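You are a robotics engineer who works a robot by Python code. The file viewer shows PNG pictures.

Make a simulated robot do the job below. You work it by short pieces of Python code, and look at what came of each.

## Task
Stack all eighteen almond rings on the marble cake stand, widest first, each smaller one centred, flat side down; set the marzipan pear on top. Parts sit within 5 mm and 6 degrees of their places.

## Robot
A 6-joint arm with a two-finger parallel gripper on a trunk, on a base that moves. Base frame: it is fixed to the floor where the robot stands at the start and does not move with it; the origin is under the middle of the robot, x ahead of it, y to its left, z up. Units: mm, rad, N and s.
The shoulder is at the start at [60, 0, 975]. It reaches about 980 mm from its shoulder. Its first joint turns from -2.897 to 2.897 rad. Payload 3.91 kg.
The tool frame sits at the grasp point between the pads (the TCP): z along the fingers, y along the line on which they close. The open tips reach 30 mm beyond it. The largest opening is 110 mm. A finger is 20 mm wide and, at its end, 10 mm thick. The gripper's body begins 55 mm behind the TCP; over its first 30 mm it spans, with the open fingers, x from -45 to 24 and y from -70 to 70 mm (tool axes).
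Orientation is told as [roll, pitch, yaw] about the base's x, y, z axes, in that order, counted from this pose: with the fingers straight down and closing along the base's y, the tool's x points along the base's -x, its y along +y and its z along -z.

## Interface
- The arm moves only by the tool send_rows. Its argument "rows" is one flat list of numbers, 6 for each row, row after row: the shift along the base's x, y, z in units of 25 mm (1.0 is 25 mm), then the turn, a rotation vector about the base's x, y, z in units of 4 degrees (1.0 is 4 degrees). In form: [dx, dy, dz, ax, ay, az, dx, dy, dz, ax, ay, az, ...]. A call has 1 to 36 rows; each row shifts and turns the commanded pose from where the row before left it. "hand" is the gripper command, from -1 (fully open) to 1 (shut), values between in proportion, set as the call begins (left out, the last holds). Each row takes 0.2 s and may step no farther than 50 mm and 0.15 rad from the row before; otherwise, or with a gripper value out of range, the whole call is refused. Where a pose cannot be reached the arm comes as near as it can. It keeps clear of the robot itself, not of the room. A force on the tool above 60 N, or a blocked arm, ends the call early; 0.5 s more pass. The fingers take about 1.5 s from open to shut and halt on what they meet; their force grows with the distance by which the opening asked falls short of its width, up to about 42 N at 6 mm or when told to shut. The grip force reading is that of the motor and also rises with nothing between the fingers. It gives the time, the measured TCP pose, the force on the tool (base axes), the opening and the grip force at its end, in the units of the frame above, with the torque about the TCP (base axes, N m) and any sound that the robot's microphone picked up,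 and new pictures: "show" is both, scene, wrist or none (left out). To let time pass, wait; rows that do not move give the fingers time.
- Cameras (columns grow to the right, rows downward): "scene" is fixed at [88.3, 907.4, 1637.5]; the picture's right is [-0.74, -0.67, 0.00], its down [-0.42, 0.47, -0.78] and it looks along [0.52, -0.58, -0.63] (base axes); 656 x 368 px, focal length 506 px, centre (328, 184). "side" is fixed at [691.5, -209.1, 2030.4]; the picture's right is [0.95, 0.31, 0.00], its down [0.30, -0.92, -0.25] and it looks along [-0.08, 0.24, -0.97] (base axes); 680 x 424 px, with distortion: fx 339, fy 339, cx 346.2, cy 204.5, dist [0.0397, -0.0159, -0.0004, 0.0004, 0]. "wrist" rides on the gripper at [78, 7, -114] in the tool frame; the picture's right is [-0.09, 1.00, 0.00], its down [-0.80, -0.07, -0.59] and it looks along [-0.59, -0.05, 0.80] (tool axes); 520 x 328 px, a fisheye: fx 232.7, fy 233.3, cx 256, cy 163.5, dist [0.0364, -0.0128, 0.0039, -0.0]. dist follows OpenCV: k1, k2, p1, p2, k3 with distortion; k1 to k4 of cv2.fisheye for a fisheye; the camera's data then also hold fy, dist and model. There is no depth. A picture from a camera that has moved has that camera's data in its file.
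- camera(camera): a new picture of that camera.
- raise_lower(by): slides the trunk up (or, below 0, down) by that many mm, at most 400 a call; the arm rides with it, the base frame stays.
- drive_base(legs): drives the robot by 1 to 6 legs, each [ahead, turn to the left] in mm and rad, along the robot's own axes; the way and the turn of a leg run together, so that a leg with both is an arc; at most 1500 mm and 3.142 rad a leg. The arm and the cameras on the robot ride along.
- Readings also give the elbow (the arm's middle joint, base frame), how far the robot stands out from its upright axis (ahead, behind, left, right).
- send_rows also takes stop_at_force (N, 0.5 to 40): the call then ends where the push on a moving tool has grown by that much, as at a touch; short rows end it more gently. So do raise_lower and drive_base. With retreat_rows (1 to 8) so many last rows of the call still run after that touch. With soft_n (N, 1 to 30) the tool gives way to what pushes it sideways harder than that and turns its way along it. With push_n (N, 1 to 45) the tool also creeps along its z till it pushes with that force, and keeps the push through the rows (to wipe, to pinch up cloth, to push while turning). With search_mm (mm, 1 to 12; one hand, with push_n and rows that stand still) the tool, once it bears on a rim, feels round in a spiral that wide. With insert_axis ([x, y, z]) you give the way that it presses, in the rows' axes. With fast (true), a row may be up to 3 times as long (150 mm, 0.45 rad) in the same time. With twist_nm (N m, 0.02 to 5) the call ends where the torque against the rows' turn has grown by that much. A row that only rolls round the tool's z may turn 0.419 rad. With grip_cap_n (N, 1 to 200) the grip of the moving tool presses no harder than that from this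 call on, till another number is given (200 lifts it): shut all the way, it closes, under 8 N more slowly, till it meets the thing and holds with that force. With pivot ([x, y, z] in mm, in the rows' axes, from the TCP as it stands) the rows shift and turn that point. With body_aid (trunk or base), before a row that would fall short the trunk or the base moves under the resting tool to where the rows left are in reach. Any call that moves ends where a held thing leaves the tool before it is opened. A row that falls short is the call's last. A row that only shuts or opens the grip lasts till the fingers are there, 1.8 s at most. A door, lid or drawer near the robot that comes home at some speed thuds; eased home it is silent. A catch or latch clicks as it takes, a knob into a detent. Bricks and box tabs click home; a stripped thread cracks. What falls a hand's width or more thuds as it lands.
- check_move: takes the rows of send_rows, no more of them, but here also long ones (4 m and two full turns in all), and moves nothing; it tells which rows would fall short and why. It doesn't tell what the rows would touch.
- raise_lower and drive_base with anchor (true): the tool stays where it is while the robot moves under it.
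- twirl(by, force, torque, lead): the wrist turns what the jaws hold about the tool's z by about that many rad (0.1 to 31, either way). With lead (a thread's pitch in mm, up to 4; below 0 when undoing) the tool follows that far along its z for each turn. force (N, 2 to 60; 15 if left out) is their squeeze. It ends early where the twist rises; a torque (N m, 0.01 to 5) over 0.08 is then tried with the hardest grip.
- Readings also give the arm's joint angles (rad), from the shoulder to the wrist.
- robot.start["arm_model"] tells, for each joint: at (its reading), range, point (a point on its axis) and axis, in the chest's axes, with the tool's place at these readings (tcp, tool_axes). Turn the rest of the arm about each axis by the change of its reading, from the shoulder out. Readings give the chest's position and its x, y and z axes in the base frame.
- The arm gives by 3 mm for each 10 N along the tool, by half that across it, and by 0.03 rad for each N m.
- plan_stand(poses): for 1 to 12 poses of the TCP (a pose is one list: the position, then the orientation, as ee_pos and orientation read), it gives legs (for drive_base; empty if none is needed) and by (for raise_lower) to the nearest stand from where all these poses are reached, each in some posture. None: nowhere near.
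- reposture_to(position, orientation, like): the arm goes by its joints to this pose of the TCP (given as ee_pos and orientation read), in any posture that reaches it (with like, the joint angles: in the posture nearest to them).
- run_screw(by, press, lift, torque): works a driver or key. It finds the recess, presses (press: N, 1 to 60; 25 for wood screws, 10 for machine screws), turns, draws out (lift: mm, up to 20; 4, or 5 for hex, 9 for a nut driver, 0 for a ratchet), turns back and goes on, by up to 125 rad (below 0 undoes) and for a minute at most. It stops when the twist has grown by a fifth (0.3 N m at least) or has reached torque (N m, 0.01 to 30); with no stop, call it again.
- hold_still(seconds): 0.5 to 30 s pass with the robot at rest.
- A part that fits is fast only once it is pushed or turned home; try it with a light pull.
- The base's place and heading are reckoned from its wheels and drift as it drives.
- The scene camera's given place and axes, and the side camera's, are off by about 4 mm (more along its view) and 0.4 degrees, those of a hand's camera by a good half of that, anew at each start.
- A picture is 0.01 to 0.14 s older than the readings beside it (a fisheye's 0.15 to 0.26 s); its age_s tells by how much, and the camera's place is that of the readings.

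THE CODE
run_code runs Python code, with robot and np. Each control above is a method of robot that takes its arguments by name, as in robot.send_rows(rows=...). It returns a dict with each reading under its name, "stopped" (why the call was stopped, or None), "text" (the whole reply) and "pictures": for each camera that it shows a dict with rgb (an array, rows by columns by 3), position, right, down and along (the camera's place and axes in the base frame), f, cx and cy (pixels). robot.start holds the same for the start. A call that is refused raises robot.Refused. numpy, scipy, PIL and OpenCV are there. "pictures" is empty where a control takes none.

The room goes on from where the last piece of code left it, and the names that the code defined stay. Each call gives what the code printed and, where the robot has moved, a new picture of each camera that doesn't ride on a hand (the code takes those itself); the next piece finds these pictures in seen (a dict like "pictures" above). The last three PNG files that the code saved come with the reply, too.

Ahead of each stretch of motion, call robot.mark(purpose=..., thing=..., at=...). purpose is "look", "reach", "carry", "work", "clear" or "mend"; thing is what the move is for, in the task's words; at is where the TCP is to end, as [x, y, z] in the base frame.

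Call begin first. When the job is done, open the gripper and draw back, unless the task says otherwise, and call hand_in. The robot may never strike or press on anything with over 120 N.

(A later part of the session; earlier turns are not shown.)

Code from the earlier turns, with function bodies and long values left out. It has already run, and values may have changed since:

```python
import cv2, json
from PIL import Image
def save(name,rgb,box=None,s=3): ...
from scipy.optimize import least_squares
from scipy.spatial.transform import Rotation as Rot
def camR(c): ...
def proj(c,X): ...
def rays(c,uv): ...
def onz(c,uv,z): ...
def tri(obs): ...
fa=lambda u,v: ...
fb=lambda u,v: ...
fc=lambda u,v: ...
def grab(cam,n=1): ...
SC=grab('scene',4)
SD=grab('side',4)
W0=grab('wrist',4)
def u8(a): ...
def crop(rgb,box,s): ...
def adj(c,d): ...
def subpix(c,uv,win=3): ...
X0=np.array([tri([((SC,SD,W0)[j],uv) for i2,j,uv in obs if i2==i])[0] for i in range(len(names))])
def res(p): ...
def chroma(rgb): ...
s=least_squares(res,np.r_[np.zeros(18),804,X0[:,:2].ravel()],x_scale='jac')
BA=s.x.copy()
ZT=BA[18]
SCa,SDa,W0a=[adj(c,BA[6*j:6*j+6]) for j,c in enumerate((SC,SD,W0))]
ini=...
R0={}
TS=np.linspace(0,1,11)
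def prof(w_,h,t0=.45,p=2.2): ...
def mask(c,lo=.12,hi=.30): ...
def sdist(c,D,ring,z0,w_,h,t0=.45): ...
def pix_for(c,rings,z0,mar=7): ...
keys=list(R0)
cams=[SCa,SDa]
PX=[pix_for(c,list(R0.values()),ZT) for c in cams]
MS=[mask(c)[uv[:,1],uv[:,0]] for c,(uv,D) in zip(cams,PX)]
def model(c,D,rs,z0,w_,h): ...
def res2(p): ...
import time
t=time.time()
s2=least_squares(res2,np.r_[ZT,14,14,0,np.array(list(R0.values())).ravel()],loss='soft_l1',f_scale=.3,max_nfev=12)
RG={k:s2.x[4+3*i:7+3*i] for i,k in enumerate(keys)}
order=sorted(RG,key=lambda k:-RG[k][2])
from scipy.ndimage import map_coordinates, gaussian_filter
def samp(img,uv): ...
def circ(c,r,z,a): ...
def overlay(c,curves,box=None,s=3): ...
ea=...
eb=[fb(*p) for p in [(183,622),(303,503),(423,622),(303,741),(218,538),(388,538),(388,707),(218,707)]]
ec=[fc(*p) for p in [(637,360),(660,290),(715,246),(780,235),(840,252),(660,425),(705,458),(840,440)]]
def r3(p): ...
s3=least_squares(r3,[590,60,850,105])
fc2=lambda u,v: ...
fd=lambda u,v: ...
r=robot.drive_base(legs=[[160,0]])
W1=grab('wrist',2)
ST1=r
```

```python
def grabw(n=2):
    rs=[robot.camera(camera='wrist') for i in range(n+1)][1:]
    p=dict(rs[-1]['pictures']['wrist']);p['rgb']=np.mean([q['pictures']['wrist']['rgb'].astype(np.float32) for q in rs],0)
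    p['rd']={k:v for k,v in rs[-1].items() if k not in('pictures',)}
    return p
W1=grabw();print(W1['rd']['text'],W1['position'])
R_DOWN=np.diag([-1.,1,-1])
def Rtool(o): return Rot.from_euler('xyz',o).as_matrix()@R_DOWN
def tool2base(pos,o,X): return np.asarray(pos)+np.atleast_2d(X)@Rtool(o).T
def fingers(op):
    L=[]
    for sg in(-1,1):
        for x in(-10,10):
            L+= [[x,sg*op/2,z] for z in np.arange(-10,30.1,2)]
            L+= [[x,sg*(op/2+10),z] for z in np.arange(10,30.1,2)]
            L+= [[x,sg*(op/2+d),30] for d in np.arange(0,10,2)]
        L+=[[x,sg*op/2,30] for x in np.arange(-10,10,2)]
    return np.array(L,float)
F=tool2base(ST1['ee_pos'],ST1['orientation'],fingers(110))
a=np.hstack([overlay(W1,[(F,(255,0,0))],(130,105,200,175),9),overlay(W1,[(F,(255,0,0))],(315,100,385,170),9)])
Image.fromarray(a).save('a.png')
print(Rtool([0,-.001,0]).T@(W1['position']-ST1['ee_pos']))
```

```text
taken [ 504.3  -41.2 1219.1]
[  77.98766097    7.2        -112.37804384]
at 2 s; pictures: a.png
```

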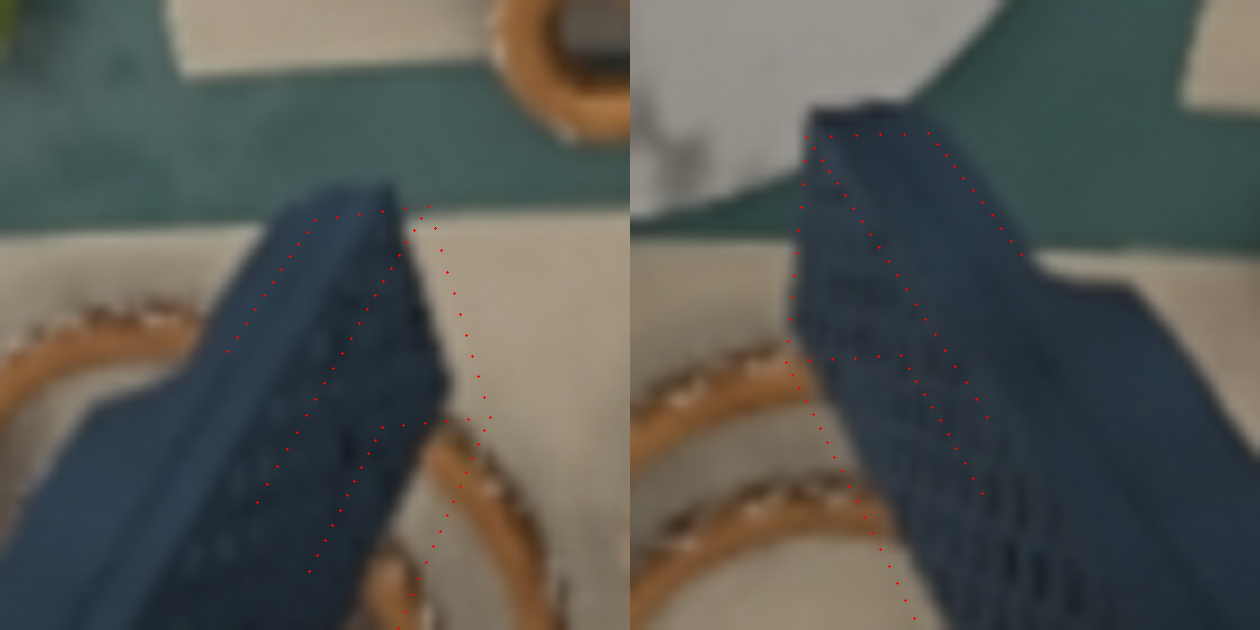

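```python
def ringsig(c):
    r=c['rgb'].astype(np.float32);return r[...,0]-1.9*r[...,2]
def profile(Ro,w_,h,t0=.45,flip=False):
    a=np.linspace(0,np.pi,15);r=Ro-w_/2+w_/2*np.sign(np.cos(a))*np.abs(np.cos(a))**.85;z=h*(t0+(1-t0)*np.sin(a)**.85)
    r=np.r_[Ro,r,Ro-w_];z=np.r_[0,z,0]
    return r,(h-z if flip else z)
def sil(cp,cen,pr,az,side):
    """silhouette points of a body of revolution; side=+1 outer, -1 inner. returns 3D points and outward 3D normals"""
    r,z=pr;er=np.c_[np.cos(az),np.sin(az),0*az];M=np.asarray(cen)+er*r.mean()+[0,0,z.mean()]
    for it in range(2):
        v=np.asarray(cp)-M;vr=(v*er).sum(1);vz=v[:,2];n=np.c_[vz,-vr]*np.asarray(side).reshape(-1,1);n/=np.linalg.norm(n,axis=1)[:,None]
        i=np.argmax(n[:,:1]*r+n[:,1:]*z,1);M=np.asarray(cen)+er*r[i][:,None]+np.c_[0*az,0*az,z[i]]
    return M,er*n[:,:1]+np.c_[0*az,0*az,n[:,1]],np.c_[-np.sin(az),np.cos(az),0*az]
def edges(c,img,X,N,T,rng=3.,thr=8,valid=None):
    """edge where img falls along the outward normal"""
    u=proj(c,X);t=proj(c,X+T*.5)-u;t/=np.linalg.norm(t,axis=1)[:,None];n=np.c_[-t[:,1],t[:,0]]
    n*=np.sign(((proj(c,X+N*.5)-u)*n).sum(1))[:,None]
    ds=np.arange(-rng-1,rng+1.01,.25);pts_=u[:,None,:]+ds[None,:,None]*n[:,None,:]
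    v=np.mean([map_coordinates(img,[(pts_+k*t[:,None,:])[...,1],(pts_+k*t[:,None,:])[...,0]],order=1,mode='nearest') for k in(-.7,0,.7)],0)
    g=(v[:,:-6]-v[:,6:])/1.5;dd=ds[3:-3];g=gaussian_filter(g,(0,1.2),mode='nearest')
    i=np.argmax(g*np.exp(-(dd/(2.5*rng))**2),1);ok=(i>0)&(i<len(dd)-1);i=np.clip(i,1,len(dd)-2);k=np.arange(len(i))
    a,b,c_=g[k,i-1],g[k,i],g[k,i+1];off=np.clip(.5*(a-c_)/np.minimum(a-2*b+c_,-1e-6),-1,1)
    d=dd[i]+.25*off;e=u+d[:,None]*n;H,Wd=img.shape
    ok&=(b>thr)&(e[:,0]>2)&(e[:,0]<Wd-3)&(e[:,1]>2)&(e[:,1]<H-3)
    if valid is not None: ok&=samp(valid.astype(np.float32),e)>.99
    return e,n,ok
def wvalid(c):
    r=gaussian_filter(c['rgb'].astype(np.float32),(.7,.7,0));H,Wd=r.shape[:2];uu,vv=np.meshgrid(np.arange(Wd),np.arange(H))
    blue=(r[...,2]>r[...,1]*1.08+1)&(r[...,2]>r[...,0]*1.15)&(r[...,2]<125)&(vv>90)&(uu>100)&(uu<420)
    blue=cv2.morphologyEx(blue.astype(np.uint8),cv2.MORPH_OPEN,np.ones((2,2)))
    body=(vv>197-(uu-100)*.062-3)&(uu>80)&(uu<430)
    bad=cv2.dilate((blue|body).astype(np.uint8),np.ones((7,7)))>0
    return ~bad&(np.hypot(uu-256,vv-163.5)<255)
def rect_pts(q,z,n=14):
    cx,cy,a,hx,hy=q;ex=np.array([np.cos(a),np.sin(a),0]);ey=np.array([-np.sin(a),np.cos(a),0]);C=np.array([cx,cy,z]);X=[];N=[];T=[]
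    for nn,tt,hn,ht in((ex,ey,hx,hy),(-ex,ey,hx,hy),(ey,ex,hy,hx),(-ey,ex,hy,hx)):
        m=n*3 if (hy>300 and ht is hy) else n
        s_=np.linspace(-.93,.93,m);X.append(C+nn*hn+s_[:,None]*tt*ht);N.append(np.tile(nn,(m,1)));T.append(np.tile(tt,(m,1)))
    return np.vstack(X),np.vstack(N),np.vstack(T)
Q=BA[19:].reshape(-1,2)
def mkrect(i):
    q=Q[i:i+4];return [*q.mean(0),-.075,95,95]
PAP=np.array([mkrect(0),mkrect(4),[*Q[8:12].mean(0),-.077,108.5,425.5]])
def wadj(c,d):
    """d: shift and turn in the camera's own axes"""
    c=dict(c);R=camR(c);c['position']=np.array(c['position'])+d[:3]@R
    c['right'],c['down'],c['along']=Rot.from_rotvec(d[3:6]).as_matrix().T@R;return c
def shiftcam(c,b):
    c=dict(c);Rz=Rot.from_rotvec([0,0,b[2]]).as_matrix();o=np.array([155.,0,0])
    c['position']=Rz@(np.array(c['position'])-o)+o+[b[0],b[1],0];c['right'],c['down'],c['along']=camR(c)@Rz.T;return c
import collections
PR=collections.OrderedDict(sc=BA[:6].copy(),sd=BA[6:12].copy(),w=np.zeros(6),base=np.zeros(3),zt=np.array([799.]),pap=PAP.ravel().copy(),stand=np.array([602,44.5,828,108.8,9.]),shape=np.array([12.5,13.5]),dia=np.array([100.3,4.52]),rings=np.array([RG[k][:2] for k in order]).ravel())
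VIEWS=[dict(c=SC,kind='sc',rings=list(order)),dict(c=SD,kind='sd',rings=list(order)),dict(c=W0,kind='w0',rings=['E1','E2','S','F1','F2','F3']),dict(c=W1,kind='w',rings=['E1','E2','S','F1','F2','F3','B1','B2','B3','C1','G','D1'])]
def vcam(v,Pm,i):
    if v['kind']=='sc': return shiftcam(adj(v['c'],Pm['sc']),Pm['base'])
    if v['kind']=='sd': return shiftcam(adj(v['c'],Pm['sd']),Pm['base'])
    c=wadj(wadj(v['c'],Pm['w']),Pm['n%d'%i])
    return shiftcam(c,Pm['base']) if v['kind']=='w0' else c
def geom(v,c,Pm):
    out=[];zt=Pm['zt'][0]
    for q in Pm['pap'].reshape(3,5): out.append(('p',)+rect_pts(q,zt))
    if v.get('stand',True):
        s_=Pm['stand'];az=np.arange(72)*np.pi/36
        out.append(('s',)+sil(c['position'],[s_[0],s_[1],s_[2]],(np.array([s_[3],s_[3]]),np.array([0,-s_[4]])),az,1))
    for k in v['rings']:
        j=order.index(k);Ro=Pm['dia'][0]-j*Pm['dia'][1];n=max(16,int(Ro*.5));az=np.tile(np.arange(n)*2*np.pi/n,2)
        out.append(('r',)+sil(c['position'],[*Pm['rings'][2*j:2*j+2],zt],profile(Ro,*Pm['shape'],flip=(k=='H')),az,np.repeat([1,-1],n)))
    return out
def detect(Pm,rng):
    for i,v in enumerate(VIEWS):
        c=vcam(v,Pm,i);rs=ringsig(c);red=c['rgb'][...,0].astype(np.float32);val=wvalid(c) if v['kind'][0]=='w' else None
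        E=[];Nn=[];OK=[];Wt=[]
        for ty,X,N,T in geom(v,c,Pm):
            e,n,ok=edges(c,rs if ty=='r' else red,X,N,T,rng,14 if ty=='r' else 12,val)
            ok&=((X-c['position'])@camR(c)[2])>20
            if ty=='r': ok&=(samp(rs,e+1.6*n)<-55)&(samp(rs,e-1.3*n)>-35)
            else:
                o=np.stack([samp(c['rgb'][...,k].astype(np.float32),e+2.5*n) for k in range(3)],1)
                ok&=(o[:,1]>o[:,0]*1.12)&(samp(rs,e-2*n)<-55)
            E.append(e);Nn.append(n);OK.append(ok);Wt.append(np.full(len(e),.5 if ty=='r' else .25))
        ok=np.concatenate(OK);v['det']=(np.vstack(E)[ok],np.vstack(Nn)[ok],ok,np.concatenate(Wt)[ok])
def pack(Pm): return np.concatenate(list(Pm.values()))
def unpack(x,like):
    o=collections.OrderedDict();i=0
    for k,v in like.items(): o[k]=x[i:i+len(v)];i+=len(v)
    return o
EXTRA=[]
def resBA(x):
    Pm=unpack(x,PR);R_=[]
    for i,v in enumerate(VIEWS):
        c=vcam(v,Pm,i);e,n,ok,wt=v['det'];X=np.vstack([g[1] for g in geom(v,c,Pm)])[ok]
        r=((proj(c,X)-e)*n).sum(1)/wt;v['rms']=float(np.median(np.abs(r*wt))*1.48);R_.append(np.sign(r)*np.sqrt(2*np.log1p(r*r/2))*.5)
        if v['kind'][0]=='w': R_+=[Pm['n%d'%i][:3]/.6,Pm['n%d'%i][3:]/.001]
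    R_+=[Pm['sc'][:3]/4,Pm['sc'][3:]/.007,Pm['sd'][:3]/4,Pm['sd'][3:]/.007,Pm['w'][:3]/2.4,Pm['w'][3:]/.0045,Pm['base']/[5,3,.008]]
    for f_ in EXTRA: R_.append(f_(Pm))
    return np.concatenate(R_)
def solve(rngs=(3,2,1.5),nfev=5):
    global PR
    for i,v in enumerate(VIEWS):
        if v['kind'][0]=='w' and 'n%d'%i not in PR: PR['n%d'%i]=np.zeros(6)
    for rng in rngs:
        detect(PR,rng);s=least_squares(resBA,pack(PR),x_scale='jac',max_nfev=nfev);PR=unpack(s.x,PR)
    resBA(s.x);sd=unpack(np.sqrt(np.diag(np.linalg.pinv(s.jac.T@s.jac))),PR)
    print([(round(v['rms'],2),len(v['det'][0])) for v in VIEWS])
    for k in('w','base','zt','stand','shape','dia'): print(k,PR[k].round(4),'+-',sd[k].round(4))
np.set_printoptions(suppress=True,linewidth=160)
t=time.time();solve((4,3,2,1.5));print(time.time()-t)
def showview(i,name,box=None,s=2.5):
    v=VIEWS[i];c=vcam(v,PR,i);Image.fromarray(overlay(c,[(g[1],(0,0,255)) for g in geom(v,c,PR)],box,s)).save(name)
showview(3,'a.png',(0,0,520,210),3);showview(0,'b.png',(170,70,540,320),4)
```

```text
Traceback (most recent call last):
  File "code9", line 108, in <module>
    t=time.time();solve((4,3,2,1.5));print(time.time()-t)
                  ~~~~~^^^^^^^^^^^^^
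  File "code9", line 103, in solve
    detect(PR,rng);s=least_squares(resBA,pack(PR),x_scale='jac',max_nfev=nfev);PR=unpack(s.x,PR)
                     ~~~~~~~~~~~~~^^^^^^^^^^^^^^^^^^^^^^^^^^^^^^^^^^^^^^^^^^^^
  File "code9", line 92, in resBA
    c=vcam(v,Pm,i);e,n,ok,wt=v['det'];X=np.vstack([g[1] for g in geom(v,c,Pm)])[ok]
                                        ~~~~~~~~~~~~~~~~~~~~~~~~~~~~~~~~~~~~~~~^^^^
IndexError: boolean index did not match indexed array along axis 0; size of axis is 1406 but size of corresponding boolean axis is 1408
at 2 s; pictures: none, as the robot has not moved
```

```python
def geom(v,c,Pm):
    out=[];zt=Pm['zt'][0]
    for q in Pm['pap'].reshape(3,5): out.append(('p',)+rect_pts(q,zt))
    if v.get('stand',True):
        s_=Pm['stand'];az=np.arange(72)*np.pi/36
        out.append(('s',)+sil(c['position'],[s_[0],s_[1],s_[2]],(np.array([s_[3],s_[3]]),np.array([0,-s_[4]])),az,1))
    for k in v['rings']:
        j=order.index(k);Ro=Pm['dia'][0]-j*Pm['dia'][1];n=max(16,50-2*j);az=np.tile(np.arange(n)*2*np.pi/n,2)
        out.append(('r',)+sil(c['position'],[*Pm['rings'][2*j:2*j+2],zt],profile(Ro,*Pm['shape'],flip=(k=='H')),az,np.repeat([1,-1],n)))
    return out
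t=time.time();solve((4,3,2,1.5));print(time.time()-t)
def showview(i,name,box=None,s=2.5):
    v=VIEWS[i];c=vcam(v,PR,i);Image.fromarray(overlay(c,[(g[1],(0,0,255)) for g in geom(v,c,PR)],box,s)).save(name)
showview(3,'a.png',(0,0,520,210),3);showview(0,'b.png',(170,70,540,320),4)
print(PR['pap'].reshape(3,5))
```

```text
Traceback (most recent call last):
  File "code10", line 12, in <module>
    t=time.time();solve((4,3,2,1.5));print(time.time()-t)
                  ~~~~~^^^^^^^^^^^^^
  File "code9", line 103, in solve
    detect(PR,rng);s=least_squares(resBA,pack(PR),x_scale='jac',max_nfev=nfev);PR=unpack(s.x,PR)
                     ~~~~~~~~~~~~~^^^^^^^^^^^^^^^^^^^^^^^^^^^^^^^^^^^^^^^^^^^^
  File "code9", line 92, in resBA
    c=vcam(v,Pm,i);e,n,ok,wt=v['det'];X=np.vstack([g[1] for g in geom(v,c,Pm)])[ok]
                                        ~~~~~~~~~~~~~~~~~~~~~~~~~~~~~~~~~~~~~~~^^^^
IndexError: boolean index did not match indexed array along axis 0; size of axis is 1428 but size of corresponding boolean axis is 1484
at 2 s; pictures: none, as the robot has not moved
```

```python
print(PR['pap'].reshape(3,5),PR['stand'],[len(v['det'][0]) for v in VIEWS])
PR=collections.OrderedDict(sc=BA[:6].copy(),sd=BA[6:12].copy(),w=np.zeros(6),base=np.zeros(3),zt=np.array([799.]),pap=PAP.ravel().copy(),stand=np.array([602,44.5,828,108.8,9.]),shape=np.array([12.5,13.5]),dia=np.array([100.3,4.52]),rings=np.array([RG[k][:2] for k in order]).ravel())
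PR0={k:v.copy() for k,v in PR.items()}
def weak(Pm): return np.r_[(Pm['pap']-PR0['pap'])/np.tile([15,15,.05,5,5],3),(Pm['stand']-PR0['stand'])/10,(Pm['rings']-PR0['rings'])/15,(Pm['shape']-PR0['shape'])/3]
EXTRA=[weak]
t=time.time();solve((4,3,2,1.5));print(time.time()-t)
def showview(i,name,box=None,s=2.5):
    v=VIEWS[i];c=vcam(v,PR,i);Image.fromarray(overlay(c,[(g[1],(0,0,255)) for g in geom(v,c,PR)],box,s)).save(name)
showview(3,'a.png',(0,0,520,210),3);showview(0,'b.png',(170,70,540,320),4)
print(PR['pap'].reshape(3,5))
```

```text
[[  612.59670087   300.26832412    -0.07916866    95.44205916    95.55828416]
 [  575.51741172  -169.65299251    -0.07899559    95.45917414    95.75786322]
 [ -328.02250097   131.82755512    -0.07793745 -1059.22009621   396.1724781 ]] [600.6659315   45.74470775 828.5937771  108.03958083   9.80201182] [610, 897, 239, 341]
[(0.22, 631), (0.2, 909), (0.27, 241), (0.17, 354)]
w [ 2.3496 -0.513   0.7606 -0.0004  0.0004  0.0034] +- [1.7391 1.8768 1.9126 0.002  0.0021 0.0022]
base [-0.2091  0.6254 -0.0013] +- [1.1243 1.233  0.0016]
zt [797.9903] +- [2.8088]
stand [602.0896  44.5714 827.4915 108.2001   9.5265] +- [1.8259 1.7462 2.7871 0.3817 0.9756]
shape [12.5676 13.5122] +- [0.2785 0.422 ]
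dia [100.661    4.5603] +- [0.3811 0.0279]
48.85088086128235
[[ 614.02382808  299.30298248   -0.07812912   95.52199784   95.71049289]
 [ 577.03166233 -170.91136919   -0.07921064   95.5723752    95.80209036]
 [ 835.53448327   11.58426282   -0.07848469  108.51998724  425.59704485]]
at 2 s; pictures: a.png, b.png
```

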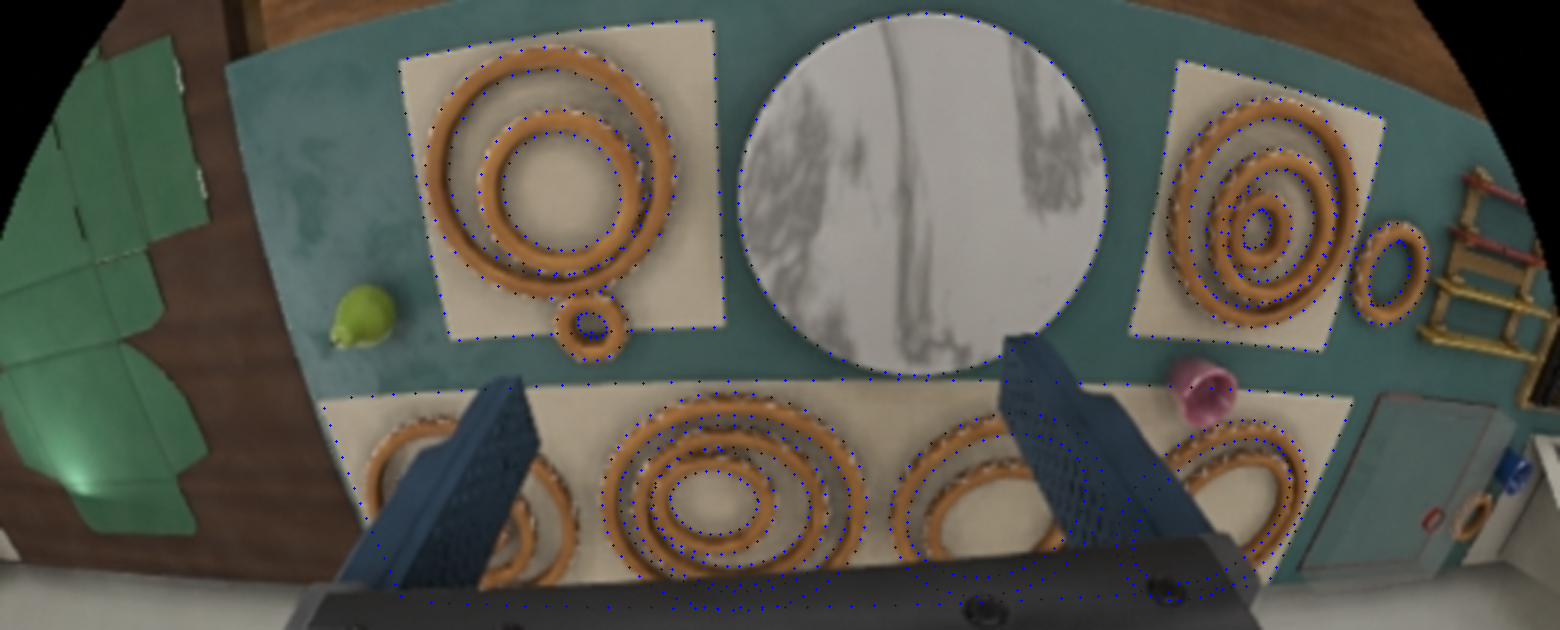

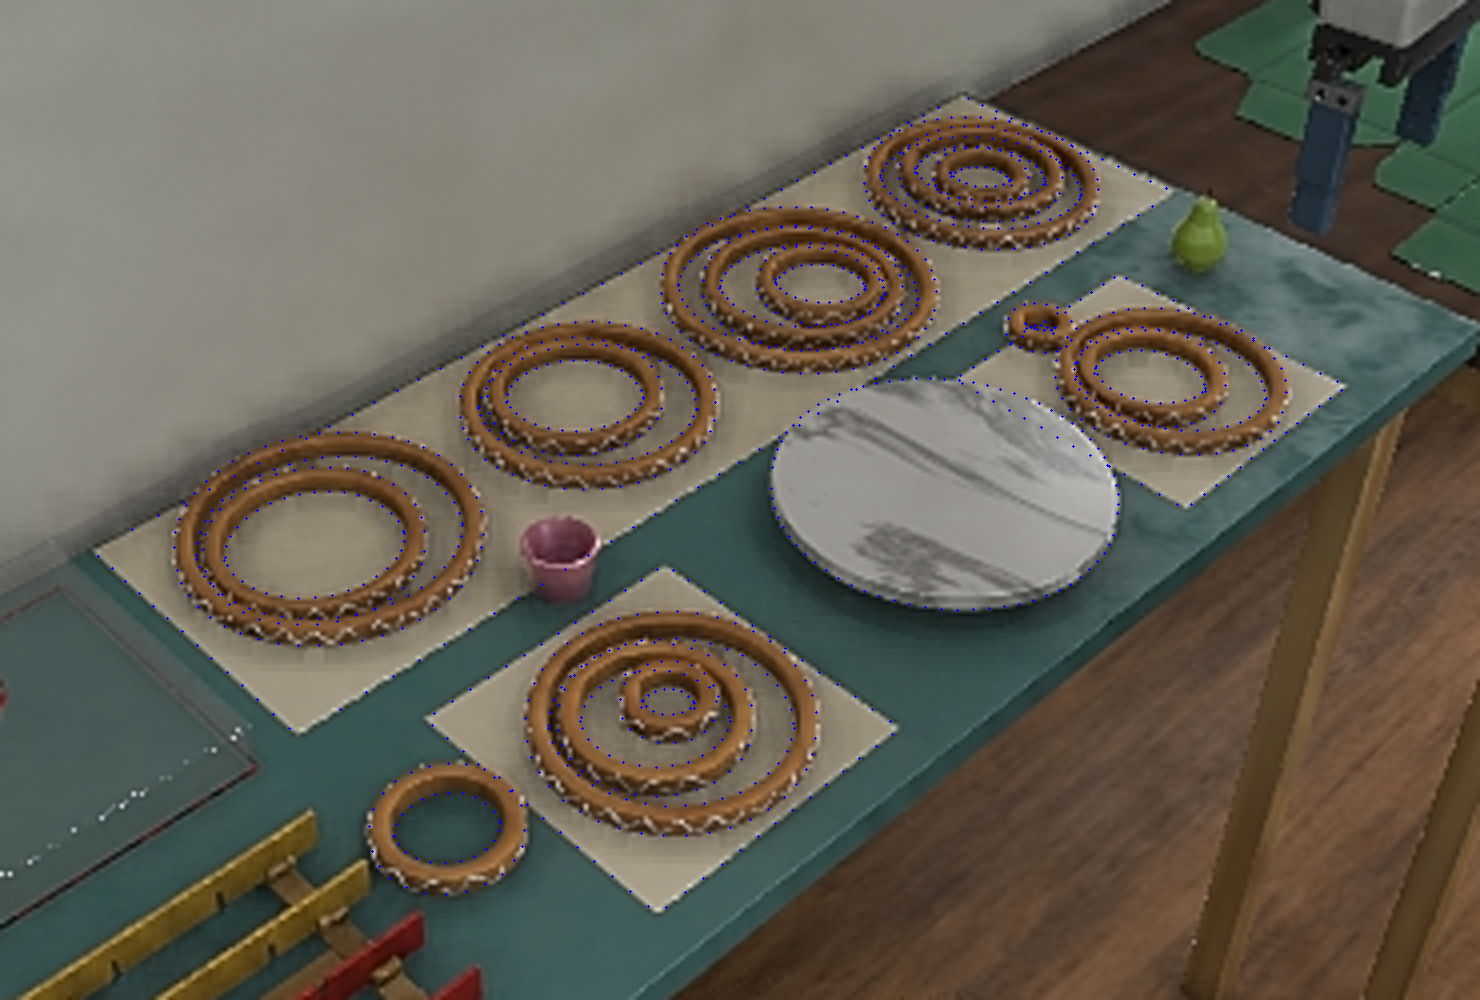

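```python
def RO(k): return PR['dia'][0]-order.index(k)*PR['dia'][1]
def RC(k): j=order.index(k);return PR['rings'][2*j:2*j+2].copy()
WR=12.8
def clear(k,phi,op=19,left=None):
    left=left if left is not None else order[order.index(k)+1:]
    er=np.array([np.cos(phi),np.sin(phi)]);et=np.array([-er[1],er[0]]);G=RC(k)+er*(RO(k)-WR/2);o=[]
    for sg in(-1,1):
        p=np.array([G+sg*er*(op/2+a)+et*b for a in(0,5,10) for b in(-10,-5,0,5,10)]);d=[99]
        for m in left: d.append((np.abs(np.linalg.norm(p-RC(m),axis=1)-(RO(m)-WR/2))-WR/2).min())
        d.append(np.linalg.norm(p-PR['stand'][:2],axis=1).min()-118);d.append(np.linalg.norm(p-[737,253.5],axis=1).min()-34)
        o.append(min(d))
    return min(o),G
for k in order[:15]:
    print(k,RC(k).round(1),round(2*RO(k),1),' '.join('%d:%.1f'%(a,clear(k,np.radians(a))[0]) for a in range(-180,180,15) if clear(k,np.radians(a))[0]>0))
```

```text
B1 [828.3 -94.5] 201.3 -60:0.1 -45:0.9 -30:1.8 -15:2.7 0:3.5 15:4.1 30:4.6 45:4.8 60:4.9 75:4.7 90:4.3 105:3.7 120:2.9 135:2.1 150:1.2 165:0.3
D1 [874.4 320.1] 192.2 -180:1.5 -165:4.7 -150:7.6 -135:10.2 -120:12.2 -105:13.4 -90:13.8 -75:13.4 -60:12.2 -45:10.2 -30:7.7 -15:4.7 0:1.5
A1 [ 813.4 -308.3] 183.1 -180:8.5 -165:5.6 -150:2.5 30:0.5 45:3.7 60:6.7 75:9.4 90:11.6 105:13.1 120:13.8 135:13.6 150:12.6 165:10.9
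C1 [847.1 111.6] 174.0 -180:13.6 -165:13.3 -150:12.1 -135:10.2 -120:7.6 -105:4.7 -90:1.6 90:1.4 105:4.5 120:7.4 135:10.0 150:12.0 165:13.2
F1 [609.8 296.2] 164.8 -180:8.7 -165:9.8 -150:10.4 -135:10.4 -120:9.8 -105:8.5 -90:6.9 -75:4.8 -60:2.5 -45:0.2 120:0.4 135:2.8 150:5.0 165:7.1
E1 [ 566.3 -177.7] 155.7 -180:13.1 -165:14.4 -150:14.8 -135:14.4 -120:13.0 -105:10.8 -90:8.0 -75:4.8 -60:1.4 120:1.7 135:5.2 150:8.3 165:11.0
B2 [826.3 -97.3] 146.6 -30:2.7 -15:6.2 0:9.3 15:12.0 30:13.9 45:15.0 60:15.2 75:14.4 90:12.8 105:10.3 120:7.4 135:4.0 150:0.5
D2 [874.4 332.4] 137.5 -180:54.5 -165:43.6 -150:42.6 -135:43.7 -120:54.7 -105:72.5 -90:79.3 -75:82.0 -60:92.8 -45:99.0 -30:99.0 -15:99.0 0:99.0 15:99.0 30:99.0 45:99.0 60:99.0 75:99.0 90:99.0 105:99.0 120:99.0 135:99.0 150:93.1 165:72.2
A2 [ 820.4 -318.4] 128.4 -150:0.8 -135:2.5 -120:4.1 -105:5.5 -90:6.7 -75:7.6 -60:7.9 -45:7.9 -30:7.5 -15:6.5 0:5.3 15:3.8 30:2.2 45:0.5
C2 [859.2 111.7] 119.2 -180:75.1 -165:75.0 -150:75.2 -135:81.9 -120:94.3 -105:99.0 -90:99.0 -75:99.0 -60:99.0 -45:99.0 -30:99.0 -15:99.0 0:99.0 15:99.0 30:99.0 45:99.0 60:99.0 75:99.0 90:97.8 105:85.5 120:79.9 135:80.0 150:82.2 165:81.5
F2 [617.  301.6] 110.1 -180:4.2 -165:0.6 15:2.9 30:6.5 45:9.6 60:12.4 75:14.4 90:15.6 105:15.7 120:14.9 135:13.2 150:10.7 165:7.7
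E2 [ 578.  -171.2] 101.0 -180:90.4 -165:88.5 -150:84.6 -135:79.7 -120:73.8 -105:67.2 -90:60.3 -75:53.5 -60:45.5 -45:31.5 -30:15.4 -15:3.4 0:2.3 15:2.1 30:12.4 45:28.0 60:37.7 75:34.7 90:34.8 105:36.8 120:44.7 135:57.0 150:72.3 165:86.6
B3 [ 818.5 -108.6] 91.9 -180:82.1 -165:80.2 -150:80.1 -135:82.7 -120:91.1 -105:99.0 -90:99.0 -75:99.0 -60:99.0 -45:99.0 -30:99.0 -15:99.0 0:99.0 15:99.0 30:99.0 45:99.0 60:99.0 75:99.0 90:99.0 105:97.4 120:89.9 135:87.2 150:87.5 165:88.6
G [645.8 437.3] 82.8 -180:99.0 -165:99.0 -150:87.3 -135:76.6 -120:70.2 -105:69.3 -90:69.0 -75:71.7 -60:79.7 -45:91.4 -30:99.0 -15:99.0 0:99.0 15:99.0 30:99.0 45:99.0 60:99.0 75:99.0 90:99.0 105:99.0 120:99.0 135:99.0 150:99.0 165:99.0
A3 [ 816.6 -313.2] 73.6 -180:99.0 -165:99.0 -150:99.0 -135:99.0 -120:99.0 -105:99.0 -90:99.0 -75:99.0 -60:99.0 -45:99.0 -30:99.0 -15:99.0 0:99.0 15:99.0 30:99.0 45:99.0 60:99.0 75:99.0 90:99.0 105:99.0 120:99.0 135:99.0 150:99.0 165:99.0
at 2 s; pictures: none, as the robot has not moved
```

```python
from scipy.spatial.transform import Slerp
ST=ST1
def hand(op): return float(np.clip(1-2*op/110,-1,1))
def curpose(): return np.array(ST['ee_pos'],float),Rot.from_euler('xyz',ST['orientation'])
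def smoothpath(W,rad):
    """polyline with rounded corners"""
    W=[np.asarray(p,float) for p in W];o=[W[0]]
    for i in range(1,len(W)-1):
        a,b,c=W[i-1],W[i],W[i+1];la,lc=np.linalg.norm(a-b),np.linalg.norm(c-b);rr=rad[i-1] if np.ndim(rad) else rad
        p=b+(a-b)/la*min(rr,la*(.5 if i>1 else .8));q=b+(c-b)/lc*min(rr,lc*(.5 if i<len(W)-2 else .8))
        o+=[(1-t)**2*p+2*t*(1-t)*b+t*t*q for t in np.linspace(0,1,15)]
    o.append(W[-1]);return np.array(o)
def plan(W,ori=None,rad=40,v=45,acc=14,turn=(0,1),nmin=1,start=None):
    p0,R0_=start or curpose();C=smoothpath([p0]+list(W),rad);S_=np.r_[0,np.cumsum(np.linalg.norm(np.diff(C,axis=0),axis=1))];L=S_[-1]
    R1=R0_ if ori is None else (ori if isinstance(ori,Rot) else Rot.from_euler('xyz',ori));rv=(R1*R0_.inv()).as_rotvec();ang=np.linalg.norm(rv)
    for n in range(nmin,80):
        k=np.arange(n);st=np.minimum(v,np.minimum(k+.6,n-1-k+.6)*acc)
        if st.sum()<L: continue
        f=np.r_[0,np.cumsum(st)]/st.sum();g=np.clip((np.arange(n+1)/n-turn[0])/(turn[1]-turn[0]),0,1);g=.5*g+.5*(3*g*g-2*g**3)
        if np.diff(g).max()*ang<=.145: break
    Pp=np.stack([np.interp(f*L,S_,C[:,j]) for j in range(3)],1)
    return np.c_[np.diff(Pp,axis=0)/25,np.diff(g)[:,None]*rv/np.radians(4)]
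def brief(r): print({k:r[k] for k in('time','ee_pos','orientation','contact_force','moment','opening','grip_force','stopped')},[l for l in r['text'].split('\n') if not l.startswith(('time','ee_pos','orient','contact_f','moment','opening','grip_f','joint','elbow','trunk','robot x','stands','chest'))])
def send(rows,**kw):
    global ST
    rows=np.asarray(rows,float).reshape(-1,6);ST=robot.send_rows(rows=[float(x) for x in rows.ravel()],**kw);brief(ST);return ST
def chk(rows): return robot.check_move(rows=[float(x) for x in np.asarray(rows).ravel()])['text']
G=clear('B1',np.pi/2)[1];tgt=[G[0],G[1],873]
rows=plan([[G[0]-20,G[1]-4,930],tgt],[0,0,0],rad=60);print(len(rows),chk(rows))
robot.mark(purpose='reach',thing='widest almond ring',at=[float(G[0]),float(G[1]),830])
send(rows,hand=hand(19))
W2=grabw();print(Rtool(ST['orientation']).T@(W2['position']-ST['ee_pos']))
VIEWS.append(dict(c=W2,kind='w',rings=['B1','B2','B3','C1','C2','S']));PR['n4']=np.zeros(6)
showview(4,'a.png',(0,0,520,230),3)
```

```text
11 every row is in reach
{'time': 4.3, 'ee_pos': [829.8, -2.3, 871.6], 'orientation': [-0.004, 0.002, 0.001], 'contact_force': [-0.3, 0.1, -0.4], 'moment': [-0.02, 0.0, 0.01], 'opening': 18.6, 'grip_force': 0.0, 'stopped': None} []
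[  76.81930837    7.12315048 -113.37598771]
at 4 s; pictures: scene, side, a.png
```

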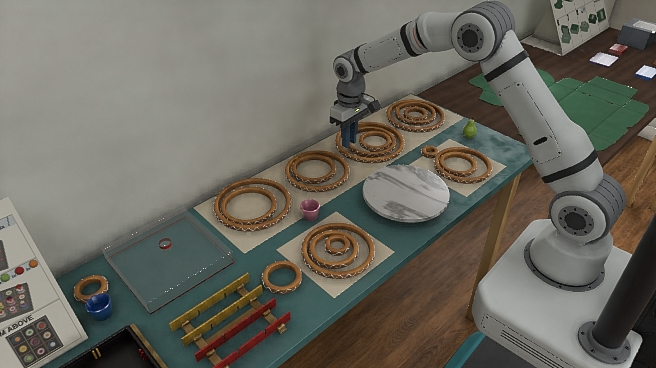

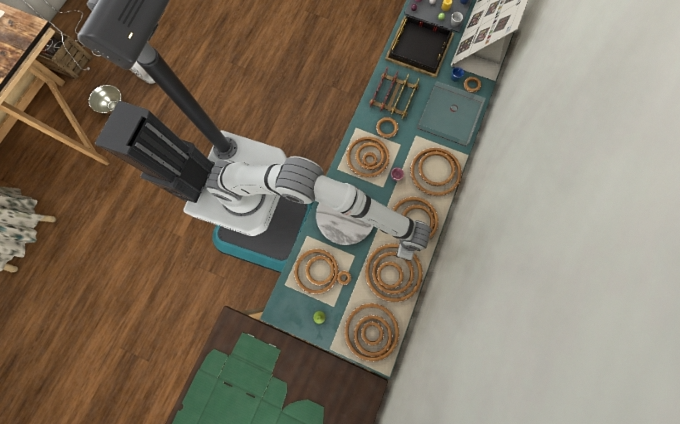

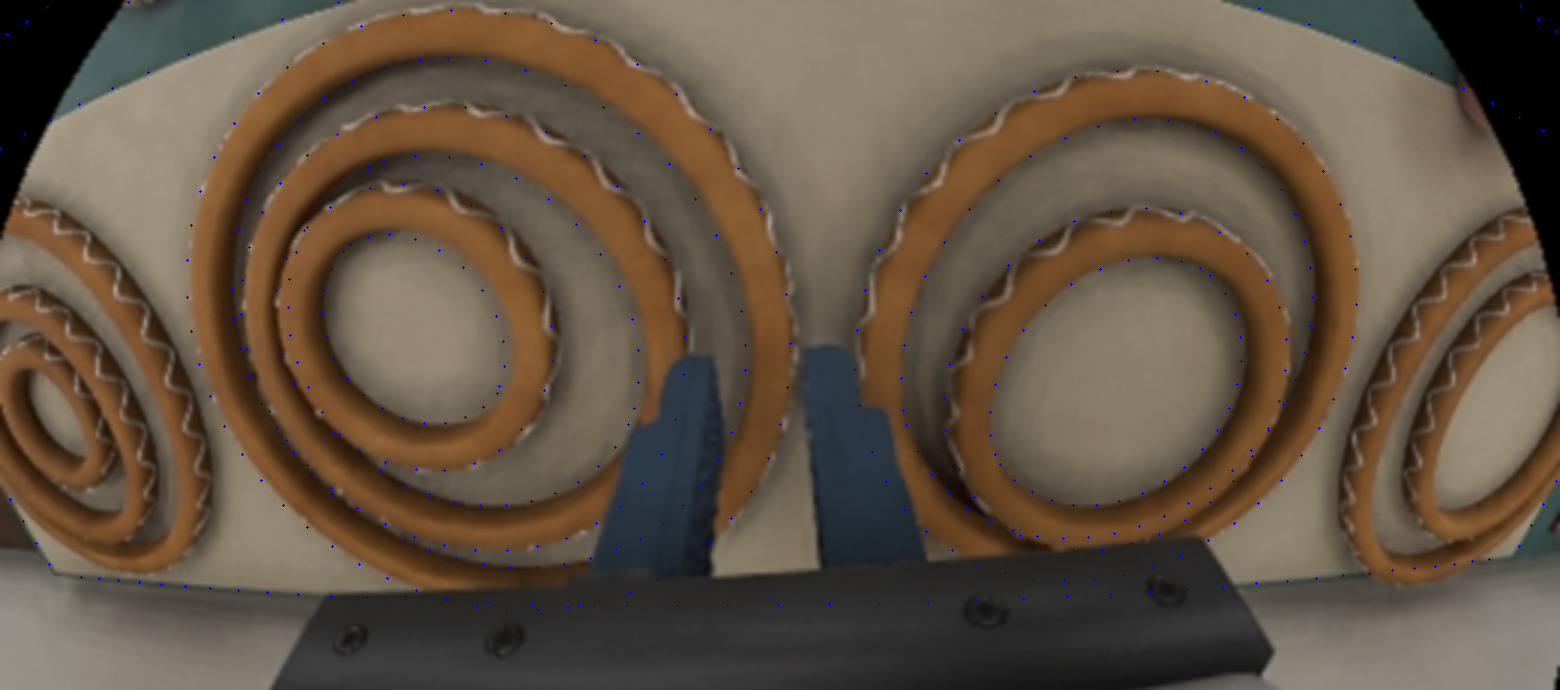

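```python
MS_=[(W0,robot.start),(W1,ST1),(W2,ST)]
pm=np.array([78,7.2,-113.7]);Rm=Rot.from_matrix([camR(c)@Rtool(s['orientation']) for c,s in MS_]).mean().as_matrix()
print(Rm.round(4))
def tpose(c):
    Rt=camR(c).T@Rm;return np.array(c['position'])-Rt@pm,Rt
for c,s_ in MS_:
    p,Rt=tpose(c);print(p.round(1),s_['ee_pos'],Rot.from_matrix(Rt@R_DOWN).as_euler('xyz').round(4),s_['orientation'])
NOM=dict(W1);NOM['position']=pm.copy();NOM['right'],NOM['down'],NOM['along']=Rm
def fgeom(op,dl,hw):
    X=[];N=[];T=[]
    for sg in(-1,1):
        y=sg*(op/2+dl)
        for d in(1.5,2.5,3.5,4.5,5.5): X.append([hw,y+sg*d,30]);N.append([1,0,0]);T.append([0,1,0])
        if sg*(y-7)>5:
            for x in np.linspace(-7,7,8): X.append([x,y,30]);N.append([0,-sg,0]);T.append([1,0,0])
            for z in np.linspace(2,26,8): X.append([-hw,y,z]);N.append([0,-sg,0]);T.append([0,0,1])
        else:
            for x in np.linspace(0,8,4): X.append([x,y,30]);N.append([0,-sg,0]);T.append([1,0,0])
    return np.array(X,float),np.array(N,float),np.array(T,float)
PR['fing']=np.array([1.,10.])
FV=[dict(c=W0,op=110),dict(c=W1,op=110),dict(c=W2,op=19)]
def fdetect():
    cn=wadj(NOM,PR['w'])
    for f_ in FV:
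        rgb=f_['c']['rgb'];X,N,T=fgeom(f_['op'],*PR['fing']);e,n,ok=edges(cn,-(rgb[...,0]+rgb[...,1]).astype(np.float32)/2,X,N,T,4,6);f_['det']=(e[ok],n[ok],ok)
def fres(Pm):
    cn=wadj(NOM,Pm['w']);o=[[(Pm['fing'][1]-10)/.3]]
    for f_ in FV:
        e,n,ok=f_['det'];r=((proj(cn,fgeom(f_['op'],*Pm['fing'])[0][ok])-e)*n).sum(1)/.3;o.append(np.sign(r)*np.sqrt(2*np.log1p(r*r/2))*.5)
    return np.concatenate(o)
fdetect();EXTRA=[weak,fres];solve((3,2));fdetect();solve((1.5,));print(PR['fing'],fres(PR).round(1))
def ftool(c): 
    o=wadj(NOM,PR['w']);o['rgb']=c['rgb'];return o
a=np.hstack([overlay(ftool(W1),[(fingers(112),(255,0,0))],(130,105,200,175),7),overlay(ftool(W1),[(fingers(112),(255,0,0))],(315,100,385,170),7),overlay(ftool(W2),[(fingers(21),(255,0,0))],(218,105,288,175),7)])
Image.fromarray(a).save('a.png');print([PR['n%d'%i].round(4) for i in(2,3,4)])
```

```text
[[-0.0887  0.9961 -0.0003]
 [-0.8021 -0.0716 -0.5929]
 [-0.5906 -0.0523  0.8053]]
[ 427.6  -48.6 1106.2] [427.3, -48.8, 1106.0] [-0.0011 -0.0004  0.0016] [0.0, -0.001, 0.0]
[ 582.4  -48.5 1105.5] [582.4, -48.4, 1106.8] [-0.0006 -0.0013  0.0001] [0.0, -0.001, 0.0]
[831.   -2.3 871.3] [829.8, -2.3, 871.6] [-0.0023  0.0017 -0.0007] [-0.004, 0.002, 0.001]
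[(0.22, 631), (0.2, 907), (0.24, 240), (0.15, 354), (0.38, 36)]
w [ 0.9903  1.0068  5.1934 -0.0004  0.0021  0.0012] +- [0.249  0.3124 0.5454 0.0019 0.0014 0.0011]
base [-0.6286  0.2815 -0.0015] +- [1.0391 1.1501 0.0015]
zt [793.819] +- [1.0374]
stand [605.843   43.4052 823.5646 108.519    9.6782] +- [0.6419 0.5987 1.1583 0.2777 0.9779]
shape [12.6101 13.4998] +- [0.2723 0.4097]
dia [100.9792   4.5728] +- [0.2942 0.026 ]
[(0.22, 632), (0.2, 908), (0.24, 241), (0.16, 354), (0.43, 35)]
w [ 1.0783  1.0457  5.2775 -0.0003  0.0016  0.0019] +- [0.2491 0.3072 0.5277 0.0019 0.0014 0.0011]
base [-0.6295  0.4561 -0.0015] +- [1.0388 1.1513 0.0015]
zt [793.7864] +- [1.0282]
stand [605.9834  43.4716 823.469  108.5326   9.6213] +- [0.6396 0.5994 1.1501 0.2777 0.9756]
shape [12.6199 13.5043] +- [0.2718 0.4091]
dia [100.9773   4.5715] +- [0.2938 0.026 ]
[0.22171879 9.61086853] [-1.3  0.4  0.4  0.2 -0.3 -0.2 -0.4 -0.2  0.  -0.  -0.2  0.1  0.3  0.1 -0.1  0.1  0.1  0.1  0.1  0.1  0.4  0.3  0.5  0.5  0.2 -0.3 -0.3 -0.3  0.2  0.1 -0.2
 -0.1  0.3 -0.  -0.3  0.3  0.4  0.1  0.1  0.1 -0.1  0.1  0.1  0.4  0.2 -0.3 -0.5 -0.4  0.1 -0.   0.1  0.1 -0.1  0.1  0.3  0.  -0.6 -0.1  0.6  0.   0.1  0.2
  0.4  0.1  0.5  0.6  0.4 -0.1 -0.3 -0.3  0.1  0.1  0.1 -1.4 -0.3 -0.2 -0.2  0.5 -0.2  0.   0.2 -0.2  0.3  0.1  0.2  0.1 -0.2 -0.9 -0.9  0.1  0.2 -0.2  0.5
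  0.  -0.2 -0.4  0.2  0.2 -0.1 -0.6 -0.4 -0.8 -0.9 -0.8 -0.2  0.4  0.4  0.1 -0.3 -0.3 -1.4 -1.2 -1.1]
[array([ 0.1341, -0.3101,  0.2961,  0.0003,  0.0002,  0.0003]), array([ 0.0211,  0.0977, -0.1742, -0.0002, -0.0002, -0.    ]), array([-0.004 ,  0.0148, -0.2297, -0.    ,  0.0001, -0.0002])]
at 4 s; pictures: a.png
```

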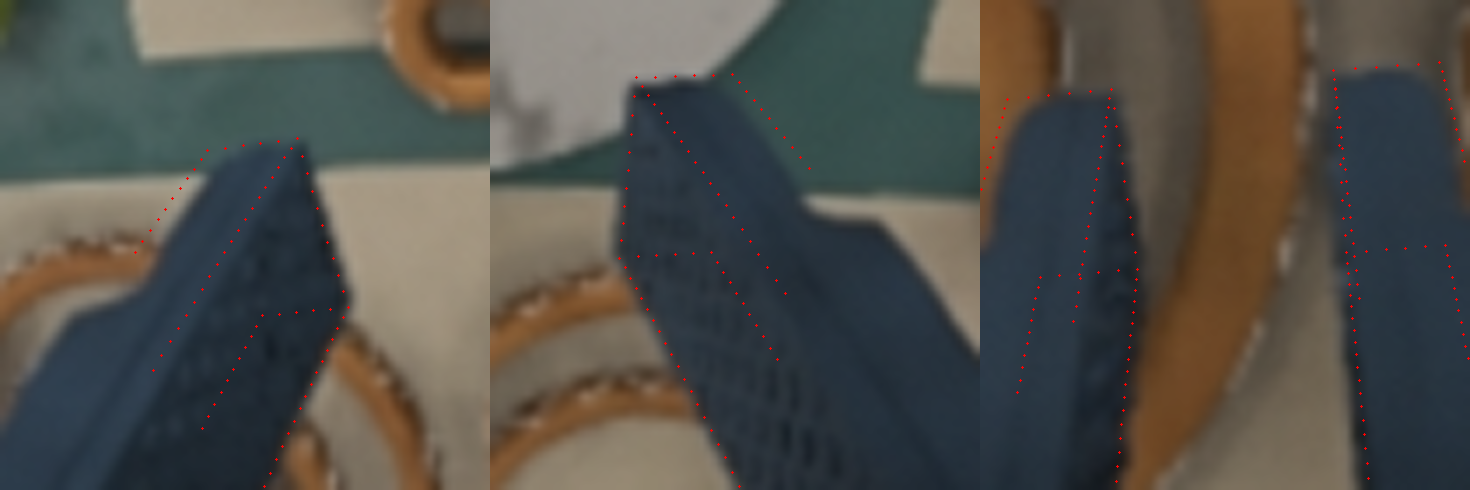

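```python
def ringok(c,e,n):
    r=c['rgb'].astype(np.float32);q=r[...,2]/(r[...,0]+1);g=r[...,1]/(r[...,0]+1)
    return (samp(q,e+1.6*n)>.6)&(samp(q,e-1.3*n)<.6)&(samp(g,e+1.6*n)>.78)
def detect(Pm,rng):
    for i,v in enumerate(VIEWS):
        c=vcam(v,Pm,i);rs=ringsig(c);red=c['rgb'][...,0].astype(np.float32);val=wvalid(c) if v['kind'][0]=='w' else None
        E=[];Nn=[];OK=[];Wt=[]
        for ty,X,N,T in geom(v,c,Pm):
            e,n,ok=edges(c,rs if ty=='r' else red,X,N,T,rng,8 if ty=='r' else 12,val)
            ok&=((X-c['position'])@camR(c)[2])>20
            if ty=='r': ok&=ringok(c,e,n)
            else:
                o=np.stack([samp(c['rgb'][...,k].astype(np.float32),e+2.5*n) for k in range(3)],1)
                ok&=(o[:,1]>o[:,0]*1.12)&(samp(rs,e-2*n)<-45)
            E.append(e);Nn.append(n);OK.append(ok);Wt.append(np.full(len(e),.5 if ty=='r' else .25))
        ok=np.concatenate(OK);v['det']=(np.vstack(E)[ok],np.vstack(Nn)[ok],ok,np.concatenate(Wt)[ok])
solve((2,1.5))
def wcam(c): return wadj(c,PR['w'])
def fitring(c,cen,Ro,free=(0,1),rngs=(4,2.5,1.5),flip=False,tilt=(0,0),mask=None,pri=(10,10,10,.2,.2,2),verbose=True,inner_only=False):
    """pose of one ring (x,y,z of its flat plane, two tilts, radius) from one picture"""
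    p=np.r_[cen,tilt,Ro].astype(float);p0=p.copy();free=list(free);n=90;az=np.tile(np.arange(n)*2*np.pi/n,2);side=np.repeat([1,-1],n)
    rs=ringsig(c);val=wvalid(c) if c.get('model')=='fisheye' else np.ones(rs.shape,bool)
    if mask is not None: val=val&mask
    def g(p):
        Rr=Rot.from_rotvec([p[3],p[4],0]).as_matrix();X,N,T=sil(Rr.T@(c['position']-p[:3]),[0,0,0],profile(p[5],*PR['shape'],flip=flip),az,side)
        return X@Rr.T+p[:3],N@Rr.T,T@Rr.T
    for rng in rngs:
        e,nn,ok=edges(c,rs,*g(p),rng,6,val);ok&=ringok(c,e,nn)
        if inner_only: ok&=side<0
        def f(x):
            q=p.copy();q[free]=x;r=((proj(c,g(q)[0][ok])-e[ok])*nn[ok]).sum(1)/.5
            return np.r_[np.sign(r)*np.sqrt(2*np.log1p(r*r/2))*.6,((q-p0)/pri)[free]]
        s=least_squares(f,p[free],x_scale='jac');p[free]=s.x
    sd=np.sqrt(np.diag(np.linalg.inv(s.jac.T@s.jac)));r=((proj(c,g(p)[0][ok])-e[ok])*nn[ok]).sum(1)
    if verbose: print('  fit',p[:3].round(1),'tilt deg',np.degrees(p[3:5]).round(1),'R',p[5].round(1),'sd',sd.round(3),'n',ok.sum(),'rms',round(float(np.median(abs(r))*1.48),2))
    return p,g(p)[0]
c=wcam(W2)
for k in('B1','B2','C1'):
    print(k,RC(k).round(1));fitring(c,[*RC(k),PR['zt'][0]],RO(k),(0,1,2))
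print(tpose(W2)[0],clear('B1',np.pi/2))
```

```text
[(0.26, 957), (0.33, 1214), (0.29, 340), (0.27, 707), (0.41, 258)]
w [0.9399 1.193  5.23   0.0006 0.0024 0.0017] +- [0.2226 0.2702 0.5262 0.0016 0.0013 0.0011]
base [-0.7979  0.5529 -0.0013] +- [1.0199 1.1328 0.0015]
zt [794.9042] +- [0.9463]
stand [605.1389  43.8119 824.3965 108.3103   9.824 ] +- [0.6023 0.5371 1.0894 0.2713 0.9644]
shape [11.6553 13.2942] +- [0.1388 0.2847]
dia [100.3345   4.5624] +- [0.2413 0.0157]
B1 [832.2 -95.3]
  fit [832.  -95.  794.6] tilt deg [0. 0.] R 100.3 sd [0.13  0.133 0.232] n 116 rms 0.23
B2 [830.2 -97.6]
  fit [829.9 -97.  795.2] tilt deg [0. 0.] R 73.0 sd [0.148 0.168 0.3  ] n 108 rms 0.29
C1 [850.4 111.2]
  fit [850.3 111.2 795. ] tilt deg [0. 0.] R 86.6 sd [0.139 0.241 0.366] n 105 rms 0.36
[831.00529116  -2.31223097 871.28685026] (np.float64(3.8177622835584284), array([832.22658161,  -1.32965156]))
at 4 s; pictures: none, as the robot has not moved
```

```python
def curpose():
    c=robot.camera(camera='wrist')['pictures']['wrist'];p,Rt=tpose(c);return p,Rot.from_matrix(Rt@R_DOWN)
def show():
    p,R_=curpose();print('  tcp',p.round(1),R_.as_euler('xyz').round(4));return p
def rowsof(steps,rv=None):
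    steps=np.asarray(steps,float).reshape(-1,3);o=np.c_[steps/25,np.zeros((len(steps),3))]
    if rv is not None: o[0,3:]=np.asarray(rv)/np.radians(4)
    return o
p,R_=curpose();d=np.array([832.1,-1.0])-p[:2]
st=[[d[0]/2,d[1]/2,-5]]*2+[[0,0,-5]]*6+[[0,0,-2]]+[[0,0,-1]]*9+[[0,0,2.5]]
robot.mark(purpose='reach',thing='widest almond ring',at=[832,-1,827])
send(rowsof(st,R_.inv().as_rotvec()),stop_at_force=2.5,retreat_rows=1);print(ST['text']);show()
W3=grabw();Image.fromarray(crop(W3['rgb'],(0,0,520,230),3)).save('a.png')
```

```text
{'time': 8.0, 'ee_pos': [829.6, 0.3, 832.7], 'orientation': [-0.004, 0.0, 0.001], 'contact_force': [0.1, 0.2, 0.4], 'moment': [0.0, 0.03, -0.03], 'opening': 18.6, 'grip_force': 0.1, 'stopped': None} ['a touch in row 12; it went on from row 19']
time: 8.0
ee_pos: [829.6, 0.3, 832.7]
orientation: [-0.004, 0.0, 0.001]
contact_force: [0.1, 0.2, 0.4]
moment: [0.0, 0.03, -0.03]
opening: 18.6
grip_force: 0.1
joint angles: [-0.002, 0.757, 0.0, 1.491, -0.003, 0.897, 0.005]
elbow: [519.5, 1.5, 1241.4]
joints allow a turn about the tool's z of: [2.967, -2.967]
a touch in row 12; it went on from row 19
trunk travel left (down, up): [-400.0, 210.0]
robot x, y, heading: [152.5, 0.9, -0.004]
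stands out: [720.0, 260.0, 263.0, 263.0]
chest position: [156.2, -0.7, 974.6]
chest axes: [[1.0, -0.0007, -0.0002], [0.0007, 1.0, 0.0], [0.0002, 0.0, 1.0]]
  tcp [830.4   0.1 832.5] [-0.0029  0.     -0.0011]
at 8 s; pictures: scene, side, a.png
```

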